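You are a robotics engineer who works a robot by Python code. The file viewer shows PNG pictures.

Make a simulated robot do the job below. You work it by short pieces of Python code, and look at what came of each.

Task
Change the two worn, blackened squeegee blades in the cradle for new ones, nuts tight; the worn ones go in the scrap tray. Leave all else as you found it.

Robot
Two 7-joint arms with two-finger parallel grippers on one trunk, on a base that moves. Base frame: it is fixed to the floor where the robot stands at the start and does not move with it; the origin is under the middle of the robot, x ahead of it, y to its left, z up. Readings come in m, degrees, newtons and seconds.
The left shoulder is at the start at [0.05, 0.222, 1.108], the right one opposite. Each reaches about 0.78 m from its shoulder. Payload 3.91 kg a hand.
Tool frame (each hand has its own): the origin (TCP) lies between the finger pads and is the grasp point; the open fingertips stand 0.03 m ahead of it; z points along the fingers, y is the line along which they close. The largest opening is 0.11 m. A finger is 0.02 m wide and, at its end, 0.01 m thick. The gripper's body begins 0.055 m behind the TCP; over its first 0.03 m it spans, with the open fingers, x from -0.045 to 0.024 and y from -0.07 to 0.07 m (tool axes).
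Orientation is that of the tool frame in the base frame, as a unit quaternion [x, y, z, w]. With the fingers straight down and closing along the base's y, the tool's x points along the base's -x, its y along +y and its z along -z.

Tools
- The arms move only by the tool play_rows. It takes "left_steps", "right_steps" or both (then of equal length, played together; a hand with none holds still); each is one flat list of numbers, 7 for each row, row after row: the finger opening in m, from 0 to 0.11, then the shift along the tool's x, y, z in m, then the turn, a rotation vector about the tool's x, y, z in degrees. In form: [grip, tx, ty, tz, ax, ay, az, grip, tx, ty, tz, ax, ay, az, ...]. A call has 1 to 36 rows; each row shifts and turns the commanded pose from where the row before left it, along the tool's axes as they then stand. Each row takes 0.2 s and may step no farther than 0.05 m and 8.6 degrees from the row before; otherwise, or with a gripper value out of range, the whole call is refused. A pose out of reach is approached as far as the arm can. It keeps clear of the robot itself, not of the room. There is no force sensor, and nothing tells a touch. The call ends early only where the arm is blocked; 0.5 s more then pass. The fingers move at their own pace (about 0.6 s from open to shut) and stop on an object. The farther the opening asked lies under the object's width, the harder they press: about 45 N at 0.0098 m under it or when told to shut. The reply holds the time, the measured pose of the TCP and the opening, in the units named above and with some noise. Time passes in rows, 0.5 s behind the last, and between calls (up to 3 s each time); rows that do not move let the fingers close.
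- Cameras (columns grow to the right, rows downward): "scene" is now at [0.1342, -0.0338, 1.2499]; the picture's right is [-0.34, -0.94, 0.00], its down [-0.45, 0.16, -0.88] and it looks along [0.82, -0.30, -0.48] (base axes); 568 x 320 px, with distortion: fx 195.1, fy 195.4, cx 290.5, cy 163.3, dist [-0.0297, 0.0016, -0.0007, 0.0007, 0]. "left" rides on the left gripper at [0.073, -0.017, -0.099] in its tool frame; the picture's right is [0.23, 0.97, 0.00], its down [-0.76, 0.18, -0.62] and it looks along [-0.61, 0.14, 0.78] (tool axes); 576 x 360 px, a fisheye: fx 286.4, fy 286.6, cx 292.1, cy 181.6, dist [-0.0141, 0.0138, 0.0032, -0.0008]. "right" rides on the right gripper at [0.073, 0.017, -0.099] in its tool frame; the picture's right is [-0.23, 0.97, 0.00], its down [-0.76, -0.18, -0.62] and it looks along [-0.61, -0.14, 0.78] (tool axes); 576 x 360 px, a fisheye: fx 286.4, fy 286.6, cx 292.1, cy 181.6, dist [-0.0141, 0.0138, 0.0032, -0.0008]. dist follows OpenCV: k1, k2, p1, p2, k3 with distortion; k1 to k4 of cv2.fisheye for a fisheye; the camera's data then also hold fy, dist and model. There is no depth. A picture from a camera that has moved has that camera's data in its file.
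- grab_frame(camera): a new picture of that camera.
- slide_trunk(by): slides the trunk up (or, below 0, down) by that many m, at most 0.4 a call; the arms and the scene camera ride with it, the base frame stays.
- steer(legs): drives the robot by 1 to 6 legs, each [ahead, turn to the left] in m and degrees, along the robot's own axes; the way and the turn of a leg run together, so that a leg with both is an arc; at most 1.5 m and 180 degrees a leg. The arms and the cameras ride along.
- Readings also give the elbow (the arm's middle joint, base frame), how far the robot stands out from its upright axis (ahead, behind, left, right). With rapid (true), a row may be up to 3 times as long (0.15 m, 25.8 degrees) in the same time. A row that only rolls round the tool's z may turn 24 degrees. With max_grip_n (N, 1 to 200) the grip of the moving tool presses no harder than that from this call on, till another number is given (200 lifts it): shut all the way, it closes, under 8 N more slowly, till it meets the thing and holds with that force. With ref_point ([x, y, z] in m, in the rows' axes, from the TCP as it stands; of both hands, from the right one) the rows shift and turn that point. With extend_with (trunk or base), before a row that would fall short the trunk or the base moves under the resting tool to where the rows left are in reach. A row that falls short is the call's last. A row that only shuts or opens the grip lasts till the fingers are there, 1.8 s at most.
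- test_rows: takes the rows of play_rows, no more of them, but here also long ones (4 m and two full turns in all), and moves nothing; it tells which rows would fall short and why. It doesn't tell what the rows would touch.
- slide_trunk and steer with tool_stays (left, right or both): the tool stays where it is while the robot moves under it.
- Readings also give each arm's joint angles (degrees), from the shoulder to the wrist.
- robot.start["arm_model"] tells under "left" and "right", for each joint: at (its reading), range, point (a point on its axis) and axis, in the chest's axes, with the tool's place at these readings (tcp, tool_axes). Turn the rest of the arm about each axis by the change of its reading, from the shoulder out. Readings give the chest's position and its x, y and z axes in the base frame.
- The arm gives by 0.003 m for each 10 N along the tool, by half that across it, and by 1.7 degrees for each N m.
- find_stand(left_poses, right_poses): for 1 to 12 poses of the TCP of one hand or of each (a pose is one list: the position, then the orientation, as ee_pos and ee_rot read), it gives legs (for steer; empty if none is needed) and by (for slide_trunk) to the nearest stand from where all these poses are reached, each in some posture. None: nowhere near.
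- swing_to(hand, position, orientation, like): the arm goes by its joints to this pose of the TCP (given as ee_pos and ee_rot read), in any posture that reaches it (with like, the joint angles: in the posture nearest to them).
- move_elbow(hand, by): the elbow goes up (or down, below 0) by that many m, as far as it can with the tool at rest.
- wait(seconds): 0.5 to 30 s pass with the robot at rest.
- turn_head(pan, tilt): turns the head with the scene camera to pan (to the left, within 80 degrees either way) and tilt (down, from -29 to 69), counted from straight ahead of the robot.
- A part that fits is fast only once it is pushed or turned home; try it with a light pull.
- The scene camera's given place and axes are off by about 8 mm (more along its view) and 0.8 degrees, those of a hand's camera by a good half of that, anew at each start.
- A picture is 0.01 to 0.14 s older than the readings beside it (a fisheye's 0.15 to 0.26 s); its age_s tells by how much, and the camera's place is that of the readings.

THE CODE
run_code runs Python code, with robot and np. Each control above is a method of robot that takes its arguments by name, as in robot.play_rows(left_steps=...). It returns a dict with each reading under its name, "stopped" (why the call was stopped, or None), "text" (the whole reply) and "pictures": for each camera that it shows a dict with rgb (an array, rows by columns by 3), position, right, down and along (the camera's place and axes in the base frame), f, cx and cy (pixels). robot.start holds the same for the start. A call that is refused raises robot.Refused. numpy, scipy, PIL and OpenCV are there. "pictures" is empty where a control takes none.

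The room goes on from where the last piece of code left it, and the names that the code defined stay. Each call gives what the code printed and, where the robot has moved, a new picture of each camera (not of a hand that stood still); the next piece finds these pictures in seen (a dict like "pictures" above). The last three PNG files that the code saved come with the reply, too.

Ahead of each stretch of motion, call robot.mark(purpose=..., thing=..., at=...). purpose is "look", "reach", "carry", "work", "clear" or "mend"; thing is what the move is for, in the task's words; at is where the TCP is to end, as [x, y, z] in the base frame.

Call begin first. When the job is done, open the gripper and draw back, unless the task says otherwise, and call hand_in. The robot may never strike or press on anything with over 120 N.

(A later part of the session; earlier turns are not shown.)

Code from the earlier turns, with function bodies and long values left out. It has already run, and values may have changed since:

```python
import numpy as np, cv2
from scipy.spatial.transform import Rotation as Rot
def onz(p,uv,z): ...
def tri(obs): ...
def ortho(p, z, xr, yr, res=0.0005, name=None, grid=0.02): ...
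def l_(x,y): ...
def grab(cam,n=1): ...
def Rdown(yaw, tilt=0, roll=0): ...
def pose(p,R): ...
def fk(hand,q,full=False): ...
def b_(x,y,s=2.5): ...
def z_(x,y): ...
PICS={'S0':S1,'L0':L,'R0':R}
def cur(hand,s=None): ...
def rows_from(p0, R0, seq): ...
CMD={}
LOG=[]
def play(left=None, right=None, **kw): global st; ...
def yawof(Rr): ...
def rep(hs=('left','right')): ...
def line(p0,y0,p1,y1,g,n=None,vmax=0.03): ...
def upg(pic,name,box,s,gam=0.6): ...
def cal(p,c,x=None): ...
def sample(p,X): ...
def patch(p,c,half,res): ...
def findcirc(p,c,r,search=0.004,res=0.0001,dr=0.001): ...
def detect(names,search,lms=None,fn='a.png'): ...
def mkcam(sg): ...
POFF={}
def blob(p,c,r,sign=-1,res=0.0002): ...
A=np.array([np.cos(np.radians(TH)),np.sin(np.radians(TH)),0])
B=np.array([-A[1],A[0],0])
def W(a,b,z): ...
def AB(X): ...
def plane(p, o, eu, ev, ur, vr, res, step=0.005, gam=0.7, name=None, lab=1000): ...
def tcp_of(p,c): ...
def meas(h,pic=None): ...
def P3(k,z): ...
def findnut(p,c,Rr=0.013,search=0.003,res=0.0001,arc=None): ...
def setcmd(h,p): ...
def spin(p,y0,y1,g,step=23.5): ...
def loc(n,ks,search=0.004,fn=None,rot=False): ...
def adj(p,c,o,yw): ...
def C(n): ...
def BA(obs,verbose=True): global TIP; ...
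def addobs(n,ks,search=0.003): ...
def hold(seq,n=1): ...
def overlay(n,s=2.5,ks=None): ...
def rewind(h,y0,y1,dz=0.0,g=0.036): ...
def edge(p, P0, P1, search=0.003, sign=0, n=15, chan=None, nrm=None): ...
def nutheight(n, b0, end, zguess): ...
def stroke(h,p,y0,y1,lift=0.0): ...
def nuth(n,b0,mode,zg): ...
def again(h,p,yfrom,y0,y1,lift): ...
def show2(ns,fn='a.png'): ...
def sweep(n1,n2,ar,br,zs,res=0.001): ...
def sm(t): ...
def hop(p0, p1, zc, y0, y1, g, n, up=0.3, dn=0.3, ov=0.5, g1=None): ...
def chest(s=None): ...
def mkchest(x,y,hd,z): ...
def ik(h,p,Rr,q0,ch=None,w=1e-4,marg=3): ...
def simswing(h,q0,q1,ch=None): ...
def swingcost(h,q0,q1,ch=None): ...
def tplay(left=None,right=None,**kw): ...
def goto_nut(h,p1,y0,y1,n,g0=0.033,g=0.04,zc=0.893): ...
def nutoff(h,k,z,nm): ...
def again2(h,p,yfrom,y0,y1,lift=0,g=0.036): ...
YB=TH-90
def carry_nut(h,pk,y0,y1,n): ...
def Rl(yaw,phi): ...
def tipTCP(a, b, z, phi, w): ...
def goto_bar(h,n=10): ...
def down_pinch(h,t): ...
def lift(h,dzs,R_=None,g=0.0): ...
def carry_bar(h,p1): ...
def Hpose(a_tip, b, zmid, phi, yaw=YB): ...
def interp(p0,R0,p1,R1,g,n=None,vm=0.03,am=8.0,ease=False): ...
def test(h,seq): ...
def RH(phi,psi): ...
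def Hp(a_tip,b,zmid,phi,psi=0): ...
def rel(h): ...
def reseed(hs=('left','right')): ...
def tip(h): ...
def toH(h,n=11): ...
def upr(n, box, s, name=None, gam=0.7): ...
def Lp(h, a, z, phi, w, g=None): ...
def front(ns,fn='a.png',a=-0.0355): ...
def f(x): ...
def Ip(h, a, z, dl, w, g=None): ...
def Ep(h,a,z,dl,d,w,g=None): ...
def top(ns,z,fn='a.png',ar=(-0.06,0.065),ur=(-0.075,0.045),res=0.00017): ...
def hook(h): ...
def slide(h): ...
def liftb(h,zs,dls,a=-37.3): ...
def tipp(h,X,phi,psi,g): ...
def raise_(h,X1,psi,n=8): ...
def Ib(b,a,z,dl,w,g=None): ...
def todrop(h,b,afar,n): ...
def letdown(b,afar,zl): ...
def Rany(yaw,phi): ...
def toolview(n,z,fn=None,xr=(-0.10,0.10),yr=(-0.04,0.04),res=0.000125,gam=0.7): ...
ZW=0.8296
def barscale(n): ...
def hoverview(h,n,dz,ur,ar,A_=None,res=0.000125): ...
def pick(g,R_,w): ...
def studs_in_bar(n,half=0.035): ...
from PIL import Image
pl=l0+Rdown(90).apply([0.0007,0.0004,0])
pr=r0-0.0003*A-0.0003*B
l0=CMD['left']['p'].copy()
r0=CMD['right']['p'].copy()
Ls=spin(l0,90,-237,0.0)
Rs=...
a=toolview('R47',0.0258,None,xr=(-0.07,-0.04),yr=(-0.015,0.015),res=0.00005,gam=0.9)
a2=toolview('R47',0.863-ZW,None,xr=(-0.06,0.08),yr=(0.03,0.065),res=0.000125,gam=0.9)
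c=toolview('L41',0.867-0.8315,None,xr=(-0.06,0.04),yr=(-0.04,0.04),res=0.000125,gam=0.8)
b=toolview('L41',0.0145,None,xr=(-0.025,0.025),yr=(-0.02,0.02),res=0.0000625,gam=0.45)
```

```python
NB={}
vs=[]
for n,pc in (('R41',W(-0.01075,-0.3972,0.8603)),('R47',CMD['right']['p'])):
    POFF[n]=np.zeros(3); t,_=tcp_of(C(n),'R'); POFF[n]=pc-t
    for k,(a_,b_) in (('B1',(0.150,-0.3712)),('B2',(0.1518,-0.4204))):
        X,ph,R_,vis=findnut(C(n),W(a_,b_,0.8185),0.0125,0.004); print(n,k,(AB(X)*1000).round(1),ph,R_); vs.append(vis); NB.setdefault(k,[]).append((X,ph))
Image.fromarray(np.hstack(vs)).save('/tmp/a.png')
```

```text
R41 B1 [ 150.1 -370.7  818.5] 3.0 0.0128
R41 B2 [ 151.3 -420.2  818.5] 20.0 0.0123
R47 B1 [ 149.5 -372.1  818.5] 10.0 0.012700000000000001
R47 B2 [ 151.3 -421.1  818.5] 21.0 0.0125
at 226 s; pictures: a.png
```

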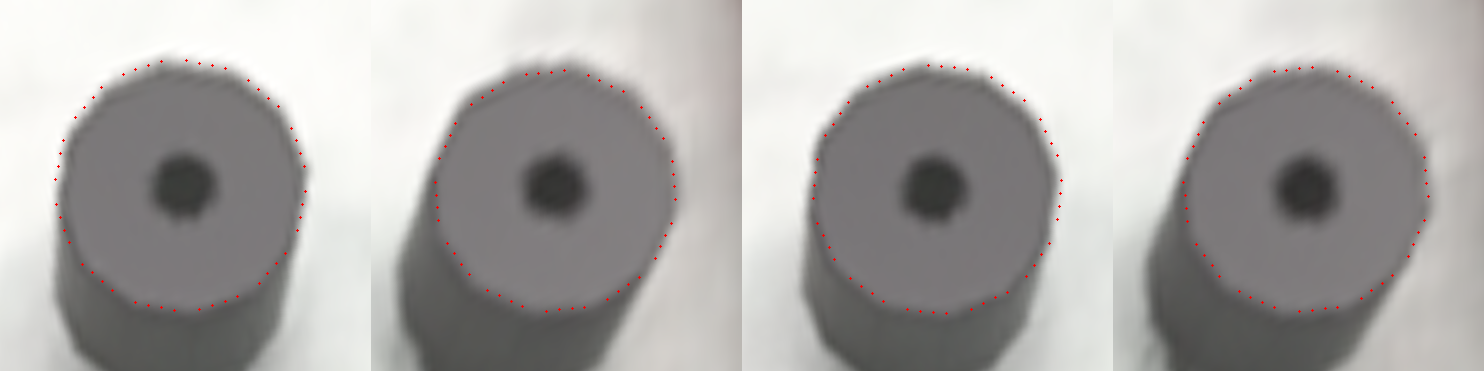

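```python
r0=CMD['right']['p'].copy(); l0=CMD['left']['p'].copy()
pO1=l0+[0.0003,-0.0011,0]; pO1[2]=0.8665
rz=np.r_[r0[:2],0.8598]; pnB1=W(0.150,-0.3714,0.833)
robot.mark(purpose='carry',thing='blue clamp bar',at=list(rz))
play(right=[(np.r_[r0[:2],0.8612],Rdown(YB-0.15),0.0),(rz,Rdown(YB-0.15),0.0)]); rep(['right'])
assert abs(cur('right')[0][2]-0.8598)<0.002
robot.mark(purpose='reach',thing='first blue nut; first orange nut anew',at=list(pnB1))
Rs=[(rz,Rdown(YB),0.034),(rz+[0,0,0.006],Rdown(YB),0.034),(rz+[0,0,0.018],Rdown(YB+3),0.034)]+hop(rz+[0,0,0.018],pnB1+[0,0,0.012],0.888,YB+3,-7,0.036,11,0.2,0.3,0.6)+[(pnB1+[0,0,0.004],Rdown(-7),0.036),(pnB1,Rdown(-7),0.036)]
Ls=[(l0,Rdown(-237),0.036)]+spin(l0,-237,89,0.036)+[(pO1,Rdown(93),0.036)]
print(len(Ls),len(Rs))
tplay(left=Ls,right=Rs)
st=robot.wait(seconds=0.5); rep()
d2,v2=nutoff('right','B1',0.8185,'R48'); d1,v1=nutoff('left','O1',0.853,'L42')
Image.fromarray(np.hstack([v1,v2])).save('/tmp/a.png')
PICS['S6']=grab('scene',6)
Image.fromarray(PICS['S6']['rgb'][110:240,160:400]).resize((1440,780),Image.LANCZOS).save('/tmp/s5.png')
```

```text
right t 226.7 pos [ 0.6303 -0.2552  0.8601] off mm [-0.7 -0.4  0.3] yaw -81.5 roterr [-0.1 -0.1  0.3] w 0.0272 q [72.7, 53.4, -79.5, 104.8, -100.8, 89.2, -47.2]
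16 16
left t 230.9 pos [0.5746 0.1405 0.8657] off mm [ 0.8  1.7 -0.8] yaw 92.8 roterr [-0.  -0.  -0.2] w 0.0362 q [63.6, 43.5, -70.2, 116.2, 73.4, -99.0, 160.2]
right t 230.9 pos [ 0.7738 -0.2096  0.8315] off mm [-1.4  0.1 -1.5] yaw -7.0 roterr [0.1 0.3 0. ] w 0.0364 q [77.2, 24.2, -83.1, 55.2, -100.5, 84.8, -141.5]
R48 nut - tcp mm [  1.8   0.5 -14.5] R 0.012700000000000001
L42 nut - tcp mm [ -0.9  -0.3 -13.5] R 0.0128
at 231 s; pictures: scene, right, left, a.png, s5.png
```

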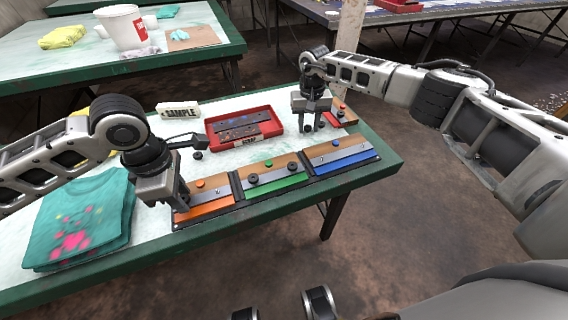

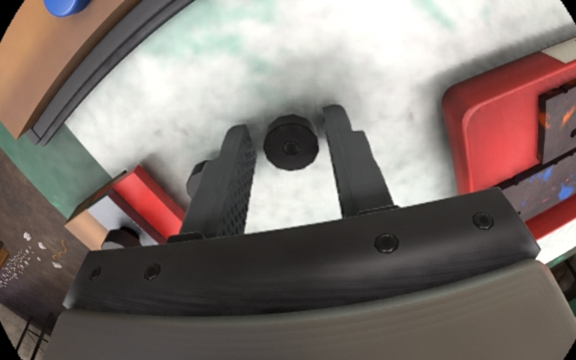

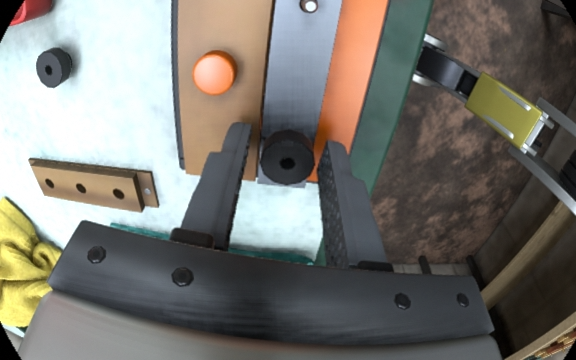

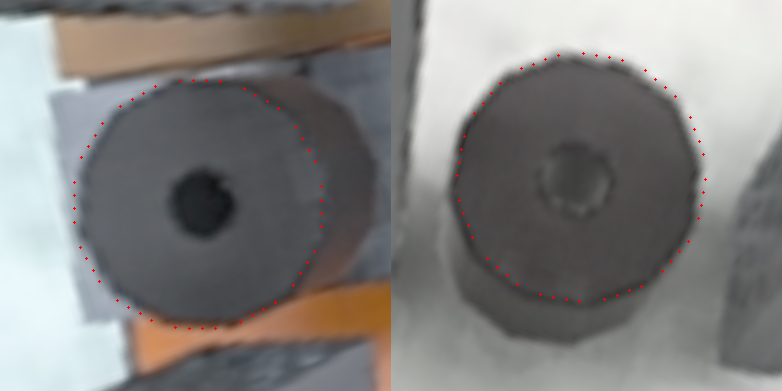

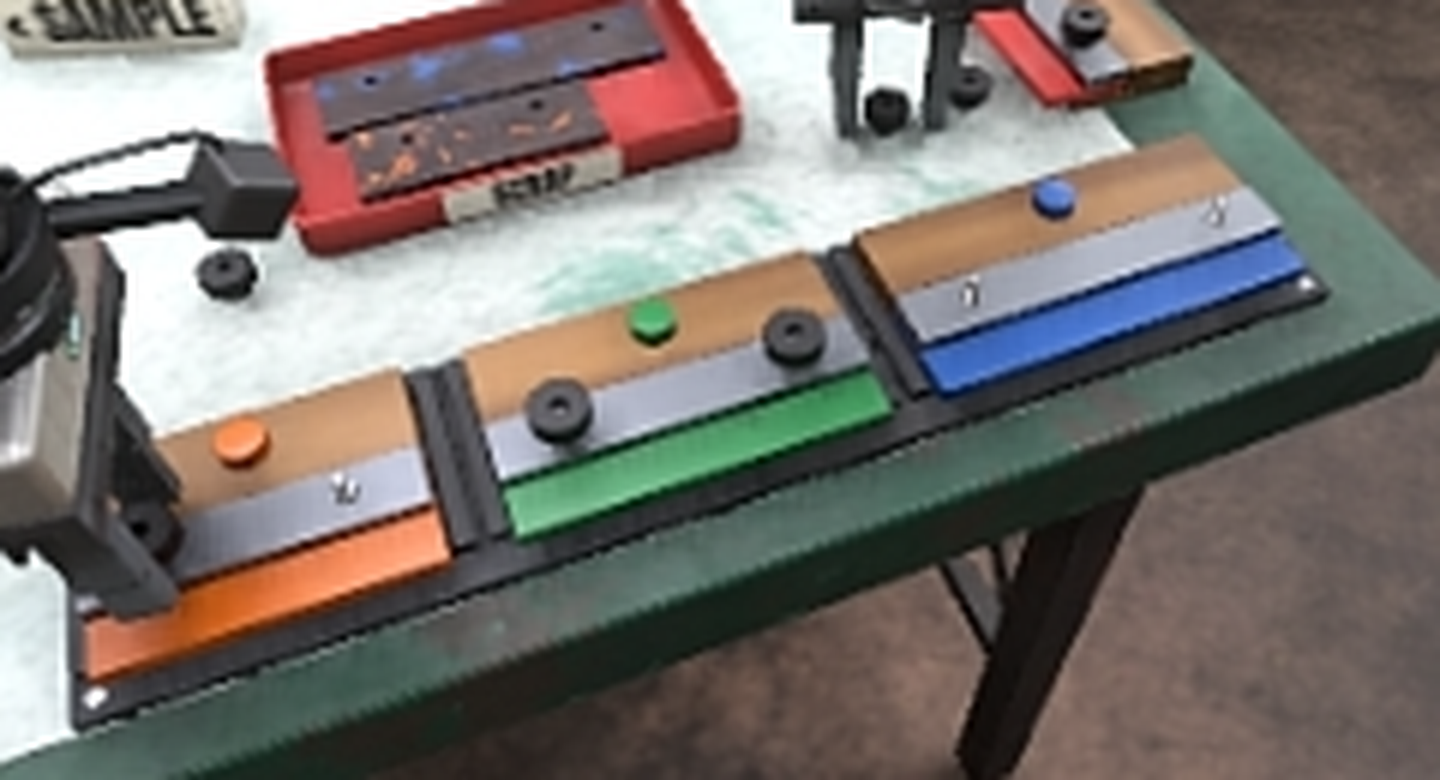

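```python
r0=CMD['right']['p']+[0.0014,0.0007,0.0003]; l0=CMD['left']['p']+[-0.0006,-0.0006,0]
robot.mark(purpose='carry',thing='first blue nut (left: turns first orange nut)',at=list(W(0.001,-0.3392,0.884)))
play(left=[(l0,Rdown(93),0.033),(l0,Rdown(93),0.0)],right=[(r0,Rdown(-7),0.033),(r0,Rdown(-7),0.0)],max_grip_n=200)
print(st['left_gripper_width'],st['right_gripper_width'])
pO1=np.r_[l0[:2],0.865]
Ls=[(pO1,Rdown(93),0.0)]+spin(pO1,93,-236,0.0)
pr1=W(0.001,-0.3392,0.884)
Rs=[(r0+[0,0,0.005],Rdown(-7),0.0),(r0+[0,0,0.020],Rdown(-7),0.0)]+hop(r0+[0,0,0.020],pr1,0.896,-7,40,0.0,11,0.35,0.25,0.6)
tplay(left=Ls,right=Rs)
st=robot.wait(seconds=0.5); rep()
PICS['R49']=grab('right',8); PICS['L43']=grab('left',8)
for n,h in (('R49','right'),('L43','left')):
    t,R_=tcp_of(C(n),n[0]); print(n,((t-CMD[h]['p'])*1000).round(1),(R_*CMD[h]['R'].inv()).as_rotvec(degrees=True).round(2))
def nutview(n,ztcp,fn):
    c=toolview(n,ztcp-0.8315,None,xr=(-0.06,0.04),yr=(-0.04,0.04),res=0.000125,gam=0.8)
    b=toolview(n,0.0145,None,xr=(-0.025,0.025),yr=(-0.02,0.02),res=0.0000625,gam=0.45)
    Image.fromarray(np.hstack([b[:640],c[:640]])).save(fn)
nutview('R49',0.884,'/tmp/a.png'); nutview('L43',0.8655,'/tmp/b.png')
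toolview('R49',0.884-0.8315,'/tmp/c.png',xr=(-0.025,0.025),yr=(-0.02,0.02),res=0.00005,gam=0.8);
```

```text
0.0242 0.0246
left t 236.2 pos [0.5718 0.1374 0.8661] off mm [-1.4 -0.8  1.1] yaw 123.8 roterr [ 0.1  0.1 -0.2] w 0.0242 q [79.4, 45.5, -89.3, 116.5, 80.4, -87.2, -165.5]
right t 236.2 pos [ 0.6204 -0.2006  0.8842] off mm [-2.7 -1.1  0.2] yaw 40.0 roterr [ 0.3  0.1 -0. ] w 0.0246 q [78.3, 46.8, -82.9, 107.3, -97.9, 90.7, -159.4]
R49 [-2.3 -1.4  0.5] [0.26 0.02 0.11]
L43 [ 1.3 -0.5  1.6] [ 0.02  0.18 -0.04]
at 236 s; pictures: scene, right, left, a.png, b.png, c.png
```

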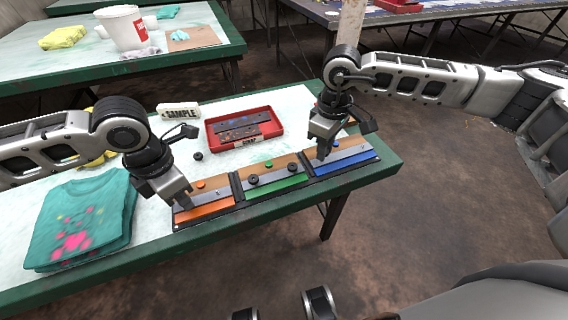

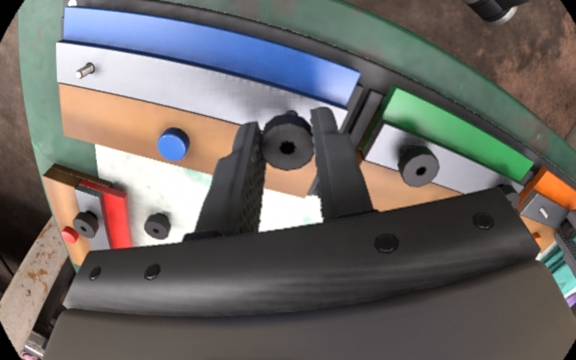

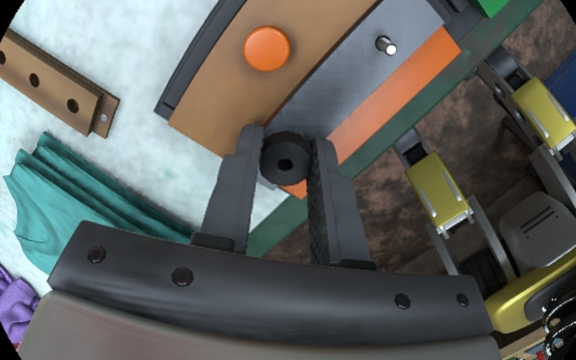

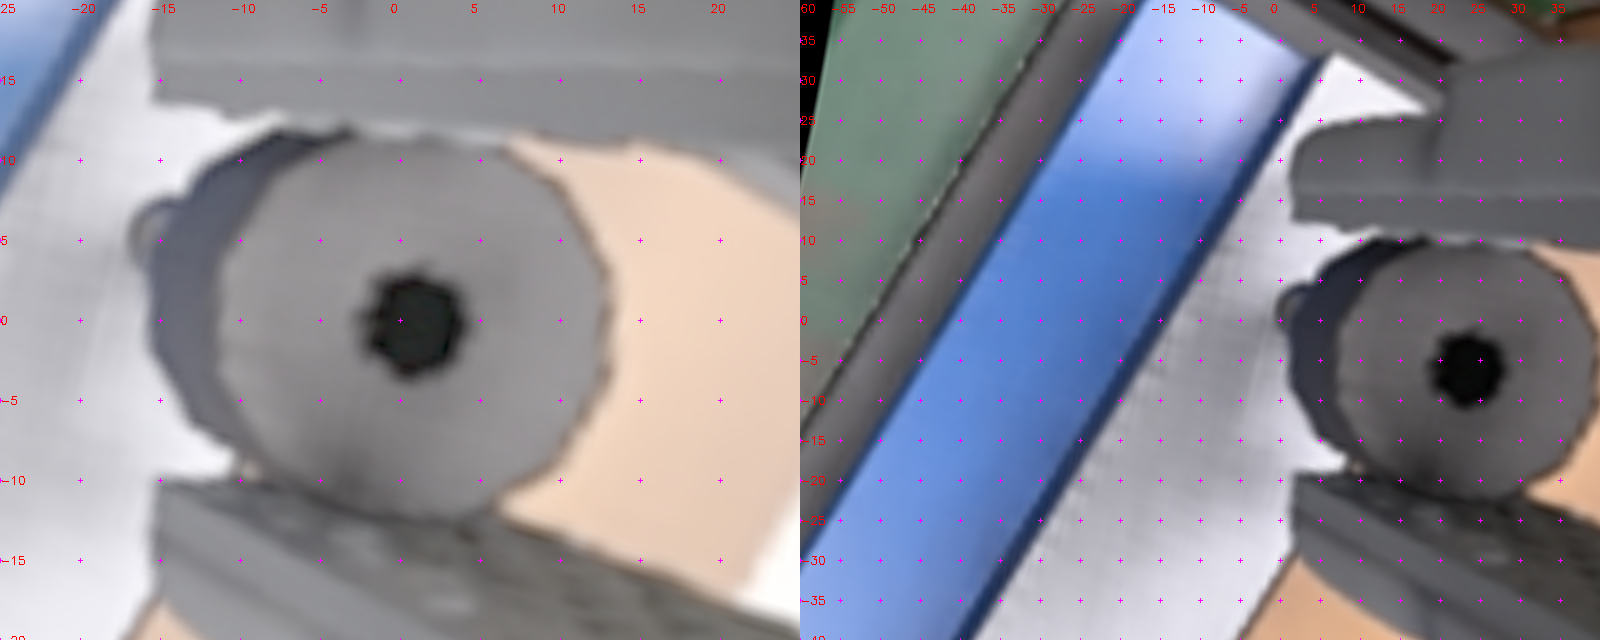

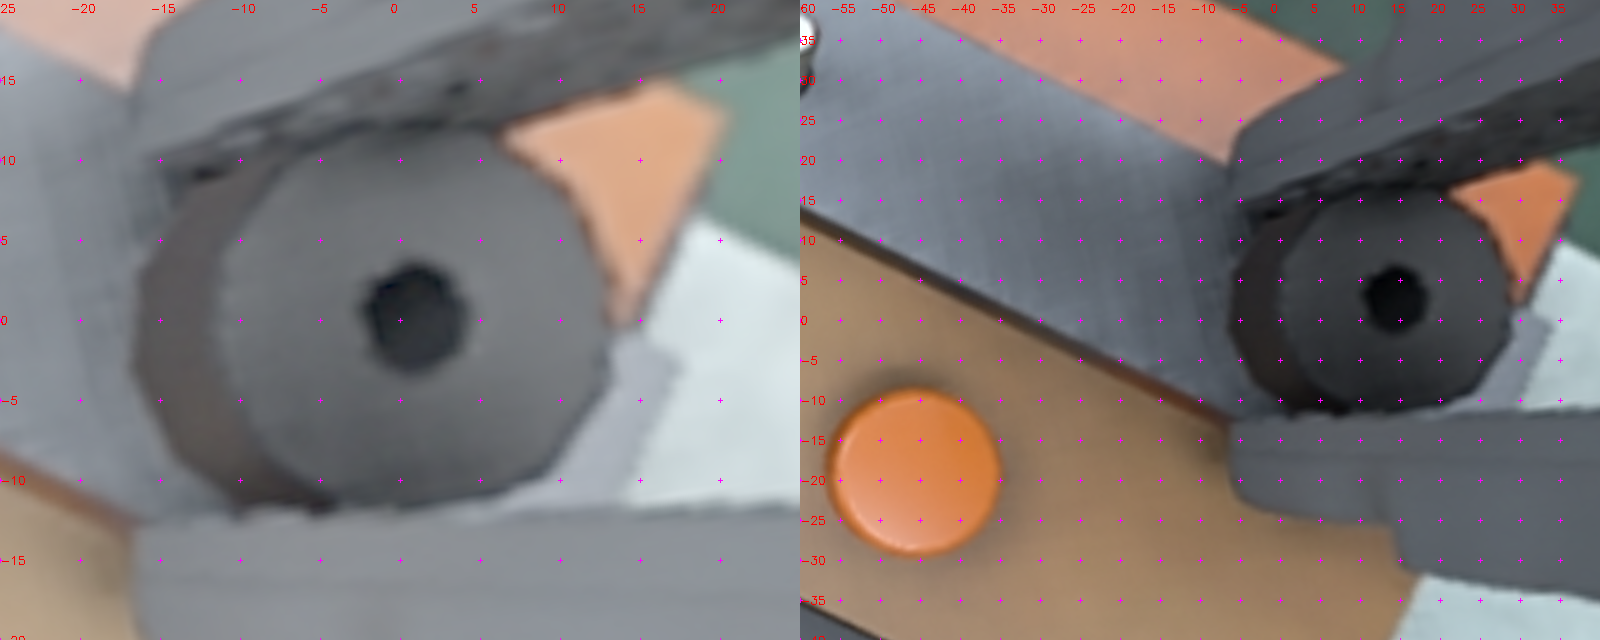

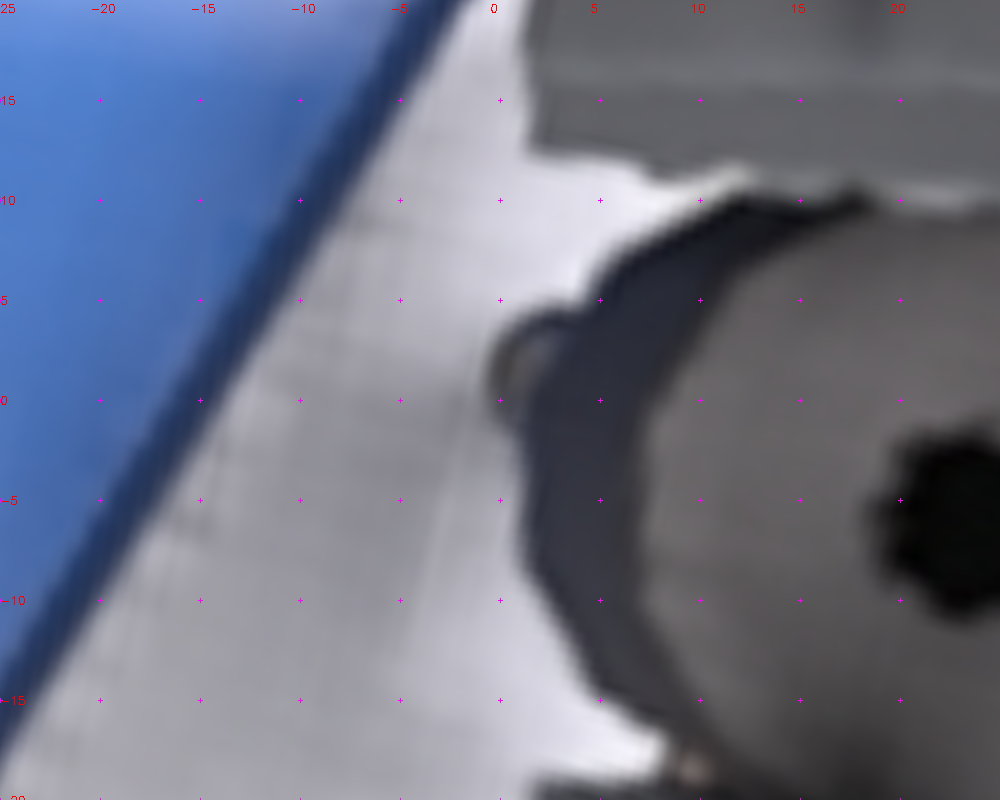

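```python
ims=[]
for n,z in (('L40',0.868),('L42',0.8662),('L41',0.8675),('L43',0.8660)):
    ims.append(toolview(n,z-0.8315,None,xr=(-0.078,0.042),yr=(-0.035,0.045),res=0.00015,gam=0.7))
Image.fromarray(np.vstack([np.hstack(ims[:2]),np.hstack(ims[2:])])).save('/tmp/a.png')
```

```text
at 236 s; pictures: a.png
```

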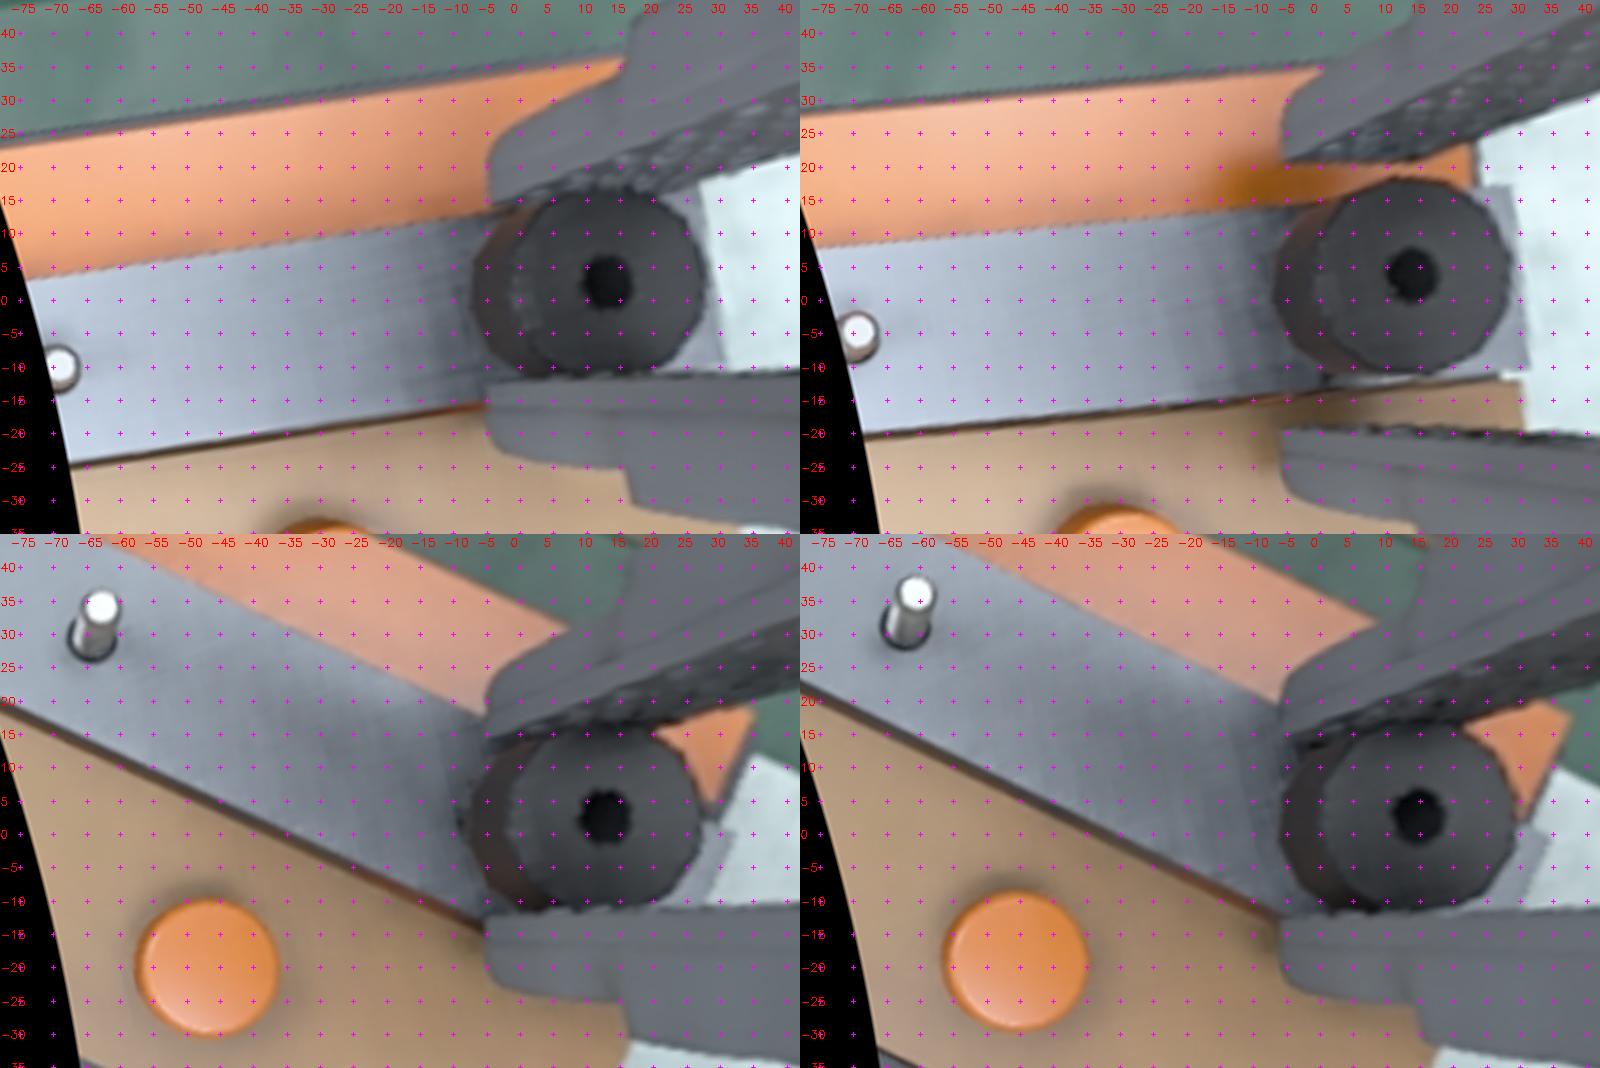

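```python
for n in PICS:
    if n[0]=='L':
        POFF.setdefault(n,np.zeros(3))
        try:
            t,R_=tcp_of(C(n),'L'); print(n,(AB(t)*1000).round(1),'%.1f'%yawof(R_))
        except Exception as e: print(n,e)
for l in LOG[:40]:
    print(l['time'],np.round(l['left_ee_pos'],4),l['left_gripper_width'],round(yawof(Rot.from_quat(l['left_ee_rot'])),1) if 'Rot' in globals() else '', '|',np.round(l['right_ee_pos'],4),l['right_gripper_width'])
```

```text
L0 [-122.3  -22.6  982.1] 0.0
L1 [ 55.3 -51.8 981.9] -0.3
L2 [  0.8  -3.2 929.8] -81.9
L3 [ -2.1  -2.9 912.4] -165.0
L4 [ -0.2  -0.9 864. ] 125.3
L5 [ -0.6   0.3 863.2] 124.7
L6 [ -0.7   1.3 865.6] -141.0
L7 [ -0.5   1.7 864.1] -141.0
L8 [ -0.1   1.3 865. ] 90.2
L9 [ -1.2   0.1 864.3] 125.0
L10 [ -0.3   1.7 867.2] 94.0
L11 [ -1.2   0.4 867.8] 95.9
Lx [ -1.  -66.9 873.1] 92.4
L12 [156.7  15.1 833.4] -52.1
L13 [ -0.9 -68.3 864.4] 123.2
L14 [ -3.1 -33.6 870.8] -81.5
L15 [ -2.  -35.1 858.3] -81.5
L16 [ -2.4 -34.9 865.5] -81.5
L17 [102.7 -33.6 899.2] -81.4
L18 [-79.3 -34.5 824.4] -81.8
L19 [-63.  -36.6 832.9] -81.6
L20 [-47.9 -37.2 847.5] -81.3
L21 [-47.5 -37.8 847.1] -81.4
L22 [-54.5 -37.1 826.1] -81.5
L23 [-56.9 -37.  838.8] -81.5
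L24 [110.3 148.9 982.5] -77.0
L25 [ 198.8 -165.7  896.1] -81.8
L26 [106.  -32.1 854.7] -81.8
L27 [  0.2 -34.5 883.9] -81.5
L28 [  1.7 -36.7 873. ] -81.5
L29 [  1.7 -35.8 866.5] -81.5
L30 [  1.6 -35.8 859.5] -81.5
L31 [  0.7 -35.8 867.3] -81.6
L32 [  1.7 -35.  866.2] -81.6
L33 [  0.5 -34.1 863.7] -81.8
L34 [  1.1 -35.  860.2] -81.6
L35 [161.   19.9 886.5] 8.6
L36 [158.   15.1 833.3] 24.0
L37 [ -1.2  -1.4 900.4] 89.9
L38 [  1.7   4.5 878.8] 89.8
L39 [  1.6   2.5 872.3] 89.9
L40 [  2.    2.8 868.4] 89.9
L41 [  0.4   4.1 867.4] 123.0
L42 [  2.    2.6 865.4] 92.9
L43 [  1.9   1.5 866.6] 124.0
5.8 [0.5742 0.1339 0.9309] 0.0802 -82.1 | [ 0.6261 -0.3191  0.9687] 0.0802
8.8 [0.5711 0.1332 0.912 ] 0.07 -164.9 | [ 0.6305 -0.3317  0.925 ] 0.0699
12.5 [0.5717 0.1372 0.8635] 0.04 124.8 | [ 0.6411 -0.3271  0.8648] 0.0401
13.2 [0.5711 0.1385 0.8639] 0.0232 124.8 | [ 0.6408 -0.3269  0.8647] 0.0241
14.5 [0.5717 0.1388 0.8643] 0.0232 -141.0 | [ 0.6411 -0.3261  0.8639] 0.0241
17.4 [0.5715 0.1381 0.866 ] 0.0232 90.3 | [ 0.6417 -0.3267  0.8663] 0.0241
22.1 [0.5699 0.1381 0.8651] 0.0362 125.0 | [ 0.6407 -0.3259  0.8642] 0.0361
26.4 [0.5716 0.1386 0.8683] 0.0235 94.1 | [ 0.6405 -0.3279  0.8669] 0.023
34.4 [0.5715 0.1373 0.8683] 0.0248 96.1 | [ 0.6401 -0.3258  0.8683] 0.0246
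42.9 [0.5714 0.1373 0.873 ] 0.0239 96.0 | [ 0.6414 -0.3286  0.8697] 0.0242
43.6 [0.5741 0.1384 0.8774] 0.0239 95.8 | [ 0.6408 -0.328   0.877 ] 0.0242
47.8 [0.726  0.1752 0.8346] 0.0239 -52.2 | [ 0.6245 -0.3443  0.9996] 0.0242
54.3 [0.7271 0.1754 0.8324] 0.0239 -52.1 | [ 0.7845 -0.2574  0.8321] 0.0242
60.1 [0.5819 0.0685 0.8646] 0.0398 122.9 | [ 0.6205 -0.2005  0.8643] 0.04
64.4 [0.5827 0.07   0.8646] 0.0232 92.4 | [ 0.6234 -0.1977  0.8651] 0.023
72.2 [0.5816 0.0711 0.8658] 0.0241 92.3 | [ 0.6233 -0.1981  0.8662] 0.0245
79.9 [0.5813 0.0708 0.868 ] 0.0245 92.3 | [ 0.6228 -0.1986  0.8664] 0.0239
87.8 [0.5816 0.0711 0.8727] 0.0232 92.4 | [ 0.6237 -0.1977  0.8719] 0.0234
93.2 [0.7361 0.1297 0.8329] 0.0232 -81.7 | [ 0.7755 -0.2095  0.8314] 0.0234
96.5 [0.5748 0.1043 0.8703] 0.0332 -81.6 | [ 0.6276 -0.265   0.8708] 0.0326
99.1 [0.5751 0.1016 0.8576] 0.0275 -81.6 | [ 0.6307 -0.2637  0.8579] 0.0279
100.6 [0.5749 0.1024 0.866 ] 0.0275 -81.5 | [ 0.6303 -0.2638  0.8656] 0.0279
104.3 [0.6798 0.121  0.8333] 0.0278 -81.5 | [ 0.7243 -0.1943  0.835 ] 0.0279
106.6 [0.6783 0.1182 0.9007] 0.0198 -81.6 | [ 0.7251 -0.1955  0.8993] 0.0196
112.6 [0.4989 0.0913 0.8241] 0.0136 -81.7 | [ 0.5511 -0.2755  0.8245] 0.0135
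115.0 [0.5159 0.0918 0.8343] 0.0141 -81.5 | [ 0.57   -0.2732  0.8361] 0.0138
117.0 [0.5096 0.0919 0.8353] 0.0137 -81.4 | [ 0.5652 -0.2752  0.8372] 0.0135
118.3 [0.531  0.0927 0.8469] 0.0259 -81.4 | [ 0.5853 -0.2712  0.8478] 0.0254
120.5 [0.5312 0.094  0.8474] 0.0261 -81.4 | [ 0.5865 -0.2717  0.8467] 0.0258
122.6 [0.5232 0.0931 0.826 ] 0.0067 -81.7 | [ 0.5768 -0.2734  0.8266] 0.0067
124.9 [0.5232 0.0933 0.8398] 0.007 -81.5 | [ 0.5767 -0.2721  0.837 ] 0.0067
127.9 [0.5084 0.114  0.9809] 0.007 -101.5 | [ 0.5426 -0.2534  0.9716] 0.0067
137.8 [0.6612 0.3019 0.9824] 0.0069 -77.0 | [ 0.8484 -0.0107  0.8905] 0.0401
143.0 [0.7932 0.0032 0.896 ] 0.0405 -81.8 | [ 0.9571 -0.2998  0.8591] 0.0618
148.9 [0.651  0.3414 0.9518] 0.0405 -81.8 | [ 1.04   -0.2745  0.8567] 0.0636
151.6 [0.6509 0.3414 0.9521] 0.0405 -81.8 | [ 1.038  -0.2739  0.8332] 0.0487
152.5 [0.6509 0.3414 0.9521] 0.0405 -81.8 | [ 1.0392 -0.2752  0.852 ] 0.0487
158.1 [0.6509 0.3414 0.9521] 0.0405 -81.8 | [0.568  0.1016 0.8833] 0.0487
159.9 [0.6509 0.3413 0.9522] 0.0405 -81.8 | [0.566  0.1006 0.8715] 0.0487
161.9 [0.6509 0.3413 0.9521] 0.0405 -81.8 | [0.5652 0.0995 0.8598] 0.0547
at 236 s; pictures: none, as the robot has not moved
```

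```python
ims=[]
for n,z in (('L4',0.864),('L9',0.8645),('L41',0.8675),('L43',0.8660)):
    ims.append(toolview(n,z-0.8315,None,xr=(-0.078,0.042),yr=(-0.035,0.045),res=0.00015,gam=0.6))
Image.fromarray(np.vstack([np.hstack(ims[:2]),np.hstack(ims[2:])])).save('/tmp/a.png')
ims=[]
for n,z in (('L8',0.865),('L11',0.868),('L40',0.868),('L42',0.8660)):
    ims.append(toolview(n,z-0.8315,None,xr=(-0.078,0.042),yr=(-0.055,0.025),res=0.00015,gam=0.6))
Image.fromarray(np.vstack([np.hstack(ims[:2]),np.hstack(ims[2:])])).save('/tmp/b.png')
```

```text
at 236 s; pictures: a.png, b.png
```

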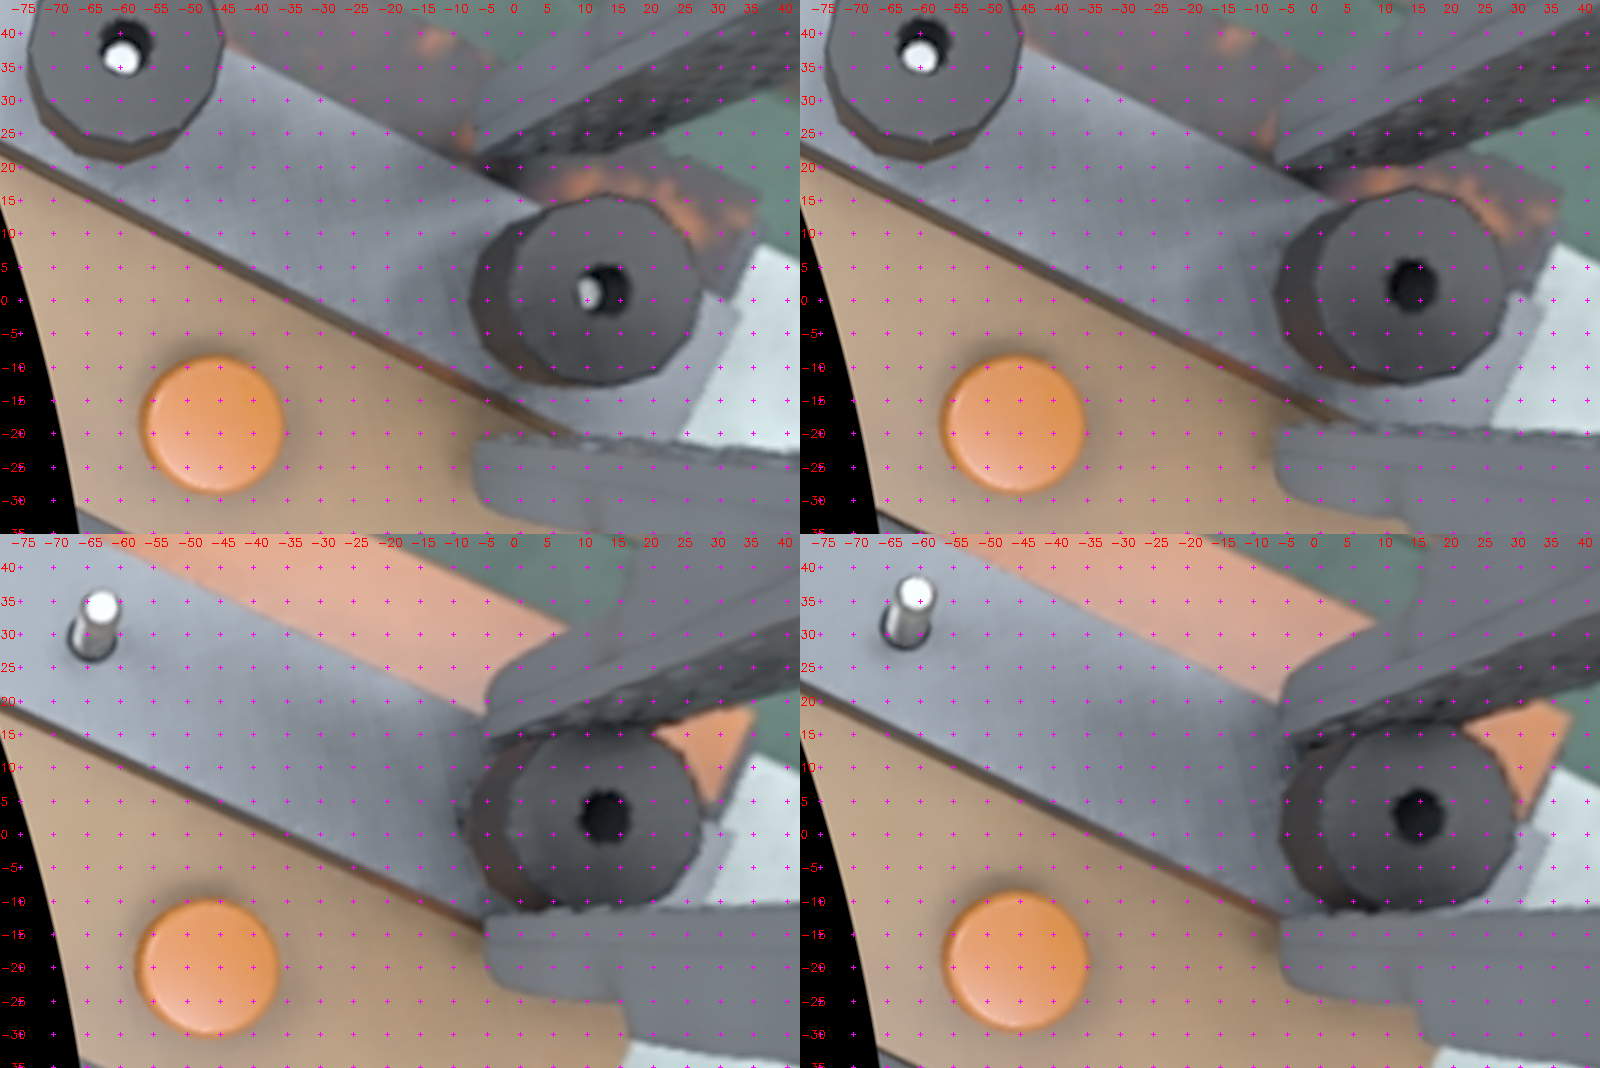

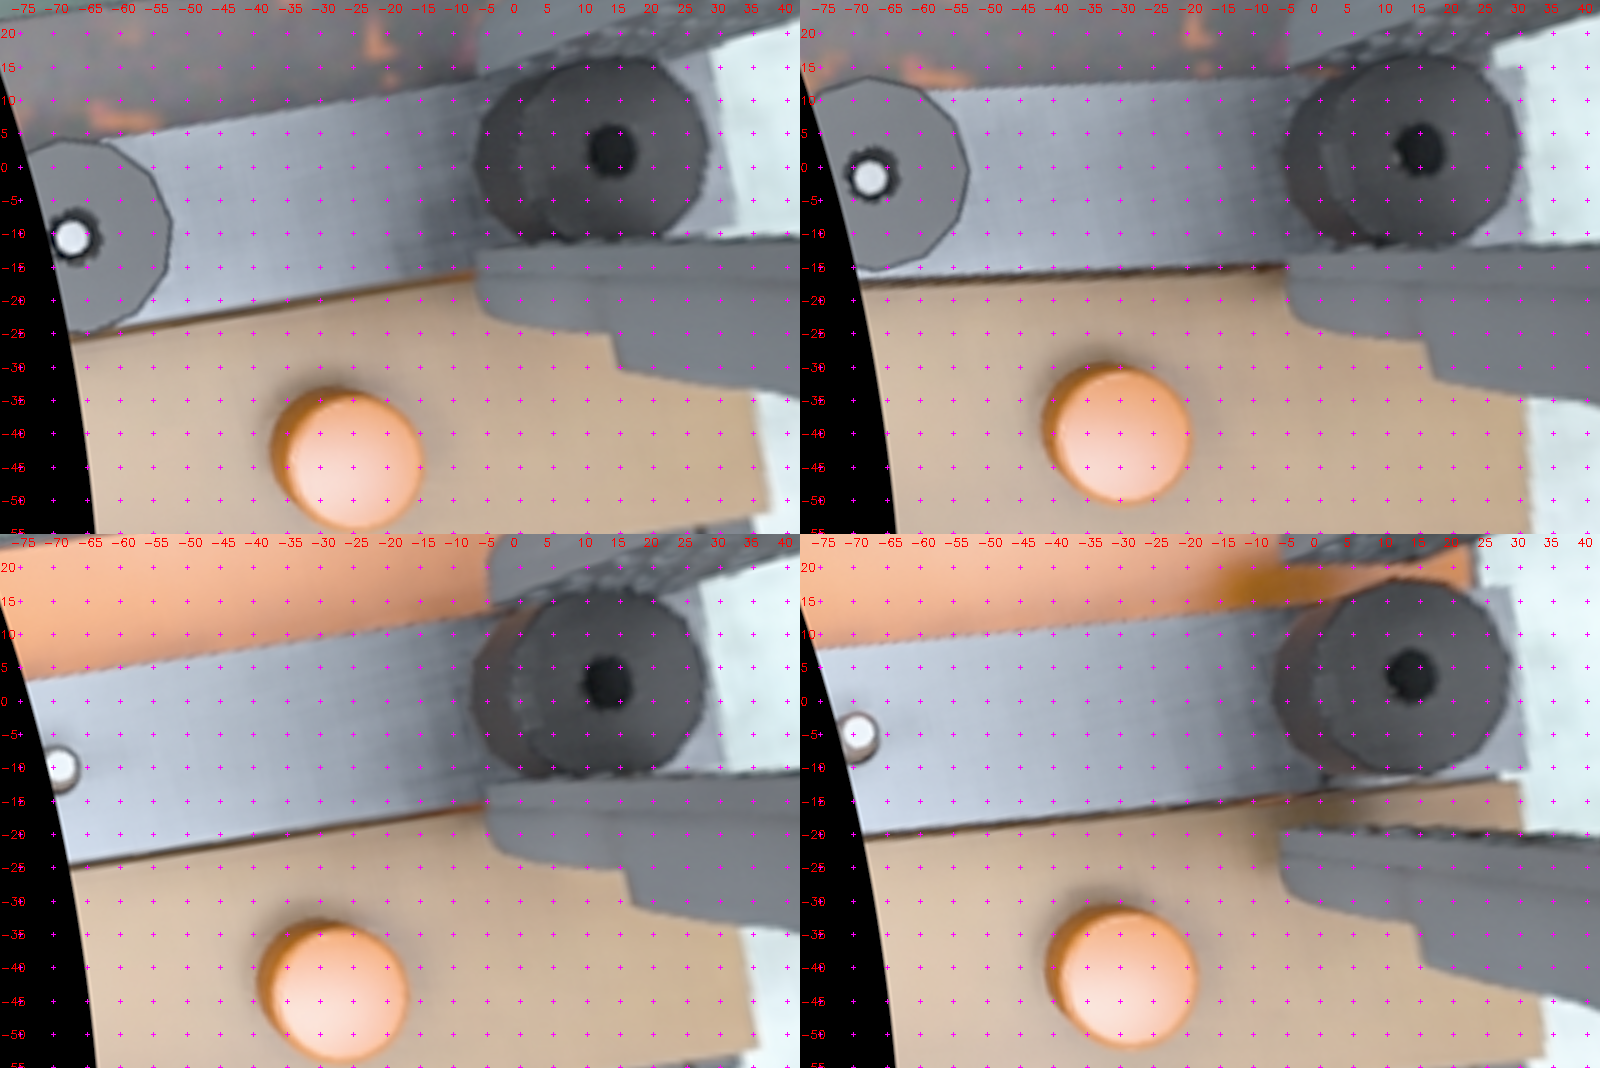

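```python
l0=CMD['left']['p'].copy(); r0=CMD['right']['p'].copy()
robot.mark(purpose='work',thing='first orange nut, light pull',at=list(l0+[0,0,0.005]))
pr=r0+Rdown(40).apply([-0.0023,0.00145,0])*0.9
play(left=[(l0+[0,0,dz],Rdown(-236),0.0) for dz in (0.002,0.004,0.005)],right=[(np.r_[(r0+(pr-r0)*s)[:2],z],Rdown(40),0.0) for s,z in ((0.7,0.8825),(1,0.881),(1,0.880))])
st=robot.wait(seconds=0.5); rep()
PICS['R50']=grab('right',8); PICS['L44']=grab('left',8)
for n,h in (('R50','right'),('L44','left')):
    t,R_=tcp_of(C(n),n[0]); print(n,((t-CMD[h]['p'])*1000).round(1),(R_*CMD[h]['R'].inv()).as_rotvec(degrees=True).round(2))
ims=[toolview(n,z-0.8315,None,xr=(-0.078,0.042),yr=(-0.035,0.045),res=0.00015,gam=0.6) for n,z in (('L43',0.866),('L44',0.870))]
Image.fromarray(np.hstack(ims)).save('/tmp/a.png')
ims=[toolview(n,z-0.8315,None,xr=(-0.04,0.04),yr=(-0.075,0.045),res=0.000125,gam=0.9) for n,z in (('R49',0.884),('R50',0.880))]
Image.fromarray(np.hstack(ims)).save('/tmp/b.png')
```

```text
left t 237.6 pos [0.5731 0.1392 0.8703] off mm [-0.1  1.   0.3] yaw 123.8 roterr [ 0.1  0.1 -0.2] w 0.0242 q [79.8, 45.5, -89.0, 116.6, 81.0, -87.7, -165.6]
right t 237.6 pos [ 0.6225 -0.1954  0.8812] off mm [-1.4  1.7  1.2] yaw 40.1 roterr [0.3 0.1 0.1] w 0.0246 q [77.9, 46.1, -83.1, 106.8, -98.3, 90.4, -159.2]
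R50 [-1.5 -0.2  0.7] [0.34 0.12 0.09]
L44 [-1.3  0.3  0.7] [ 0.05  0.28 -0.08]
at 238 s; pictures: scene, right, left, a.png, b.png
```

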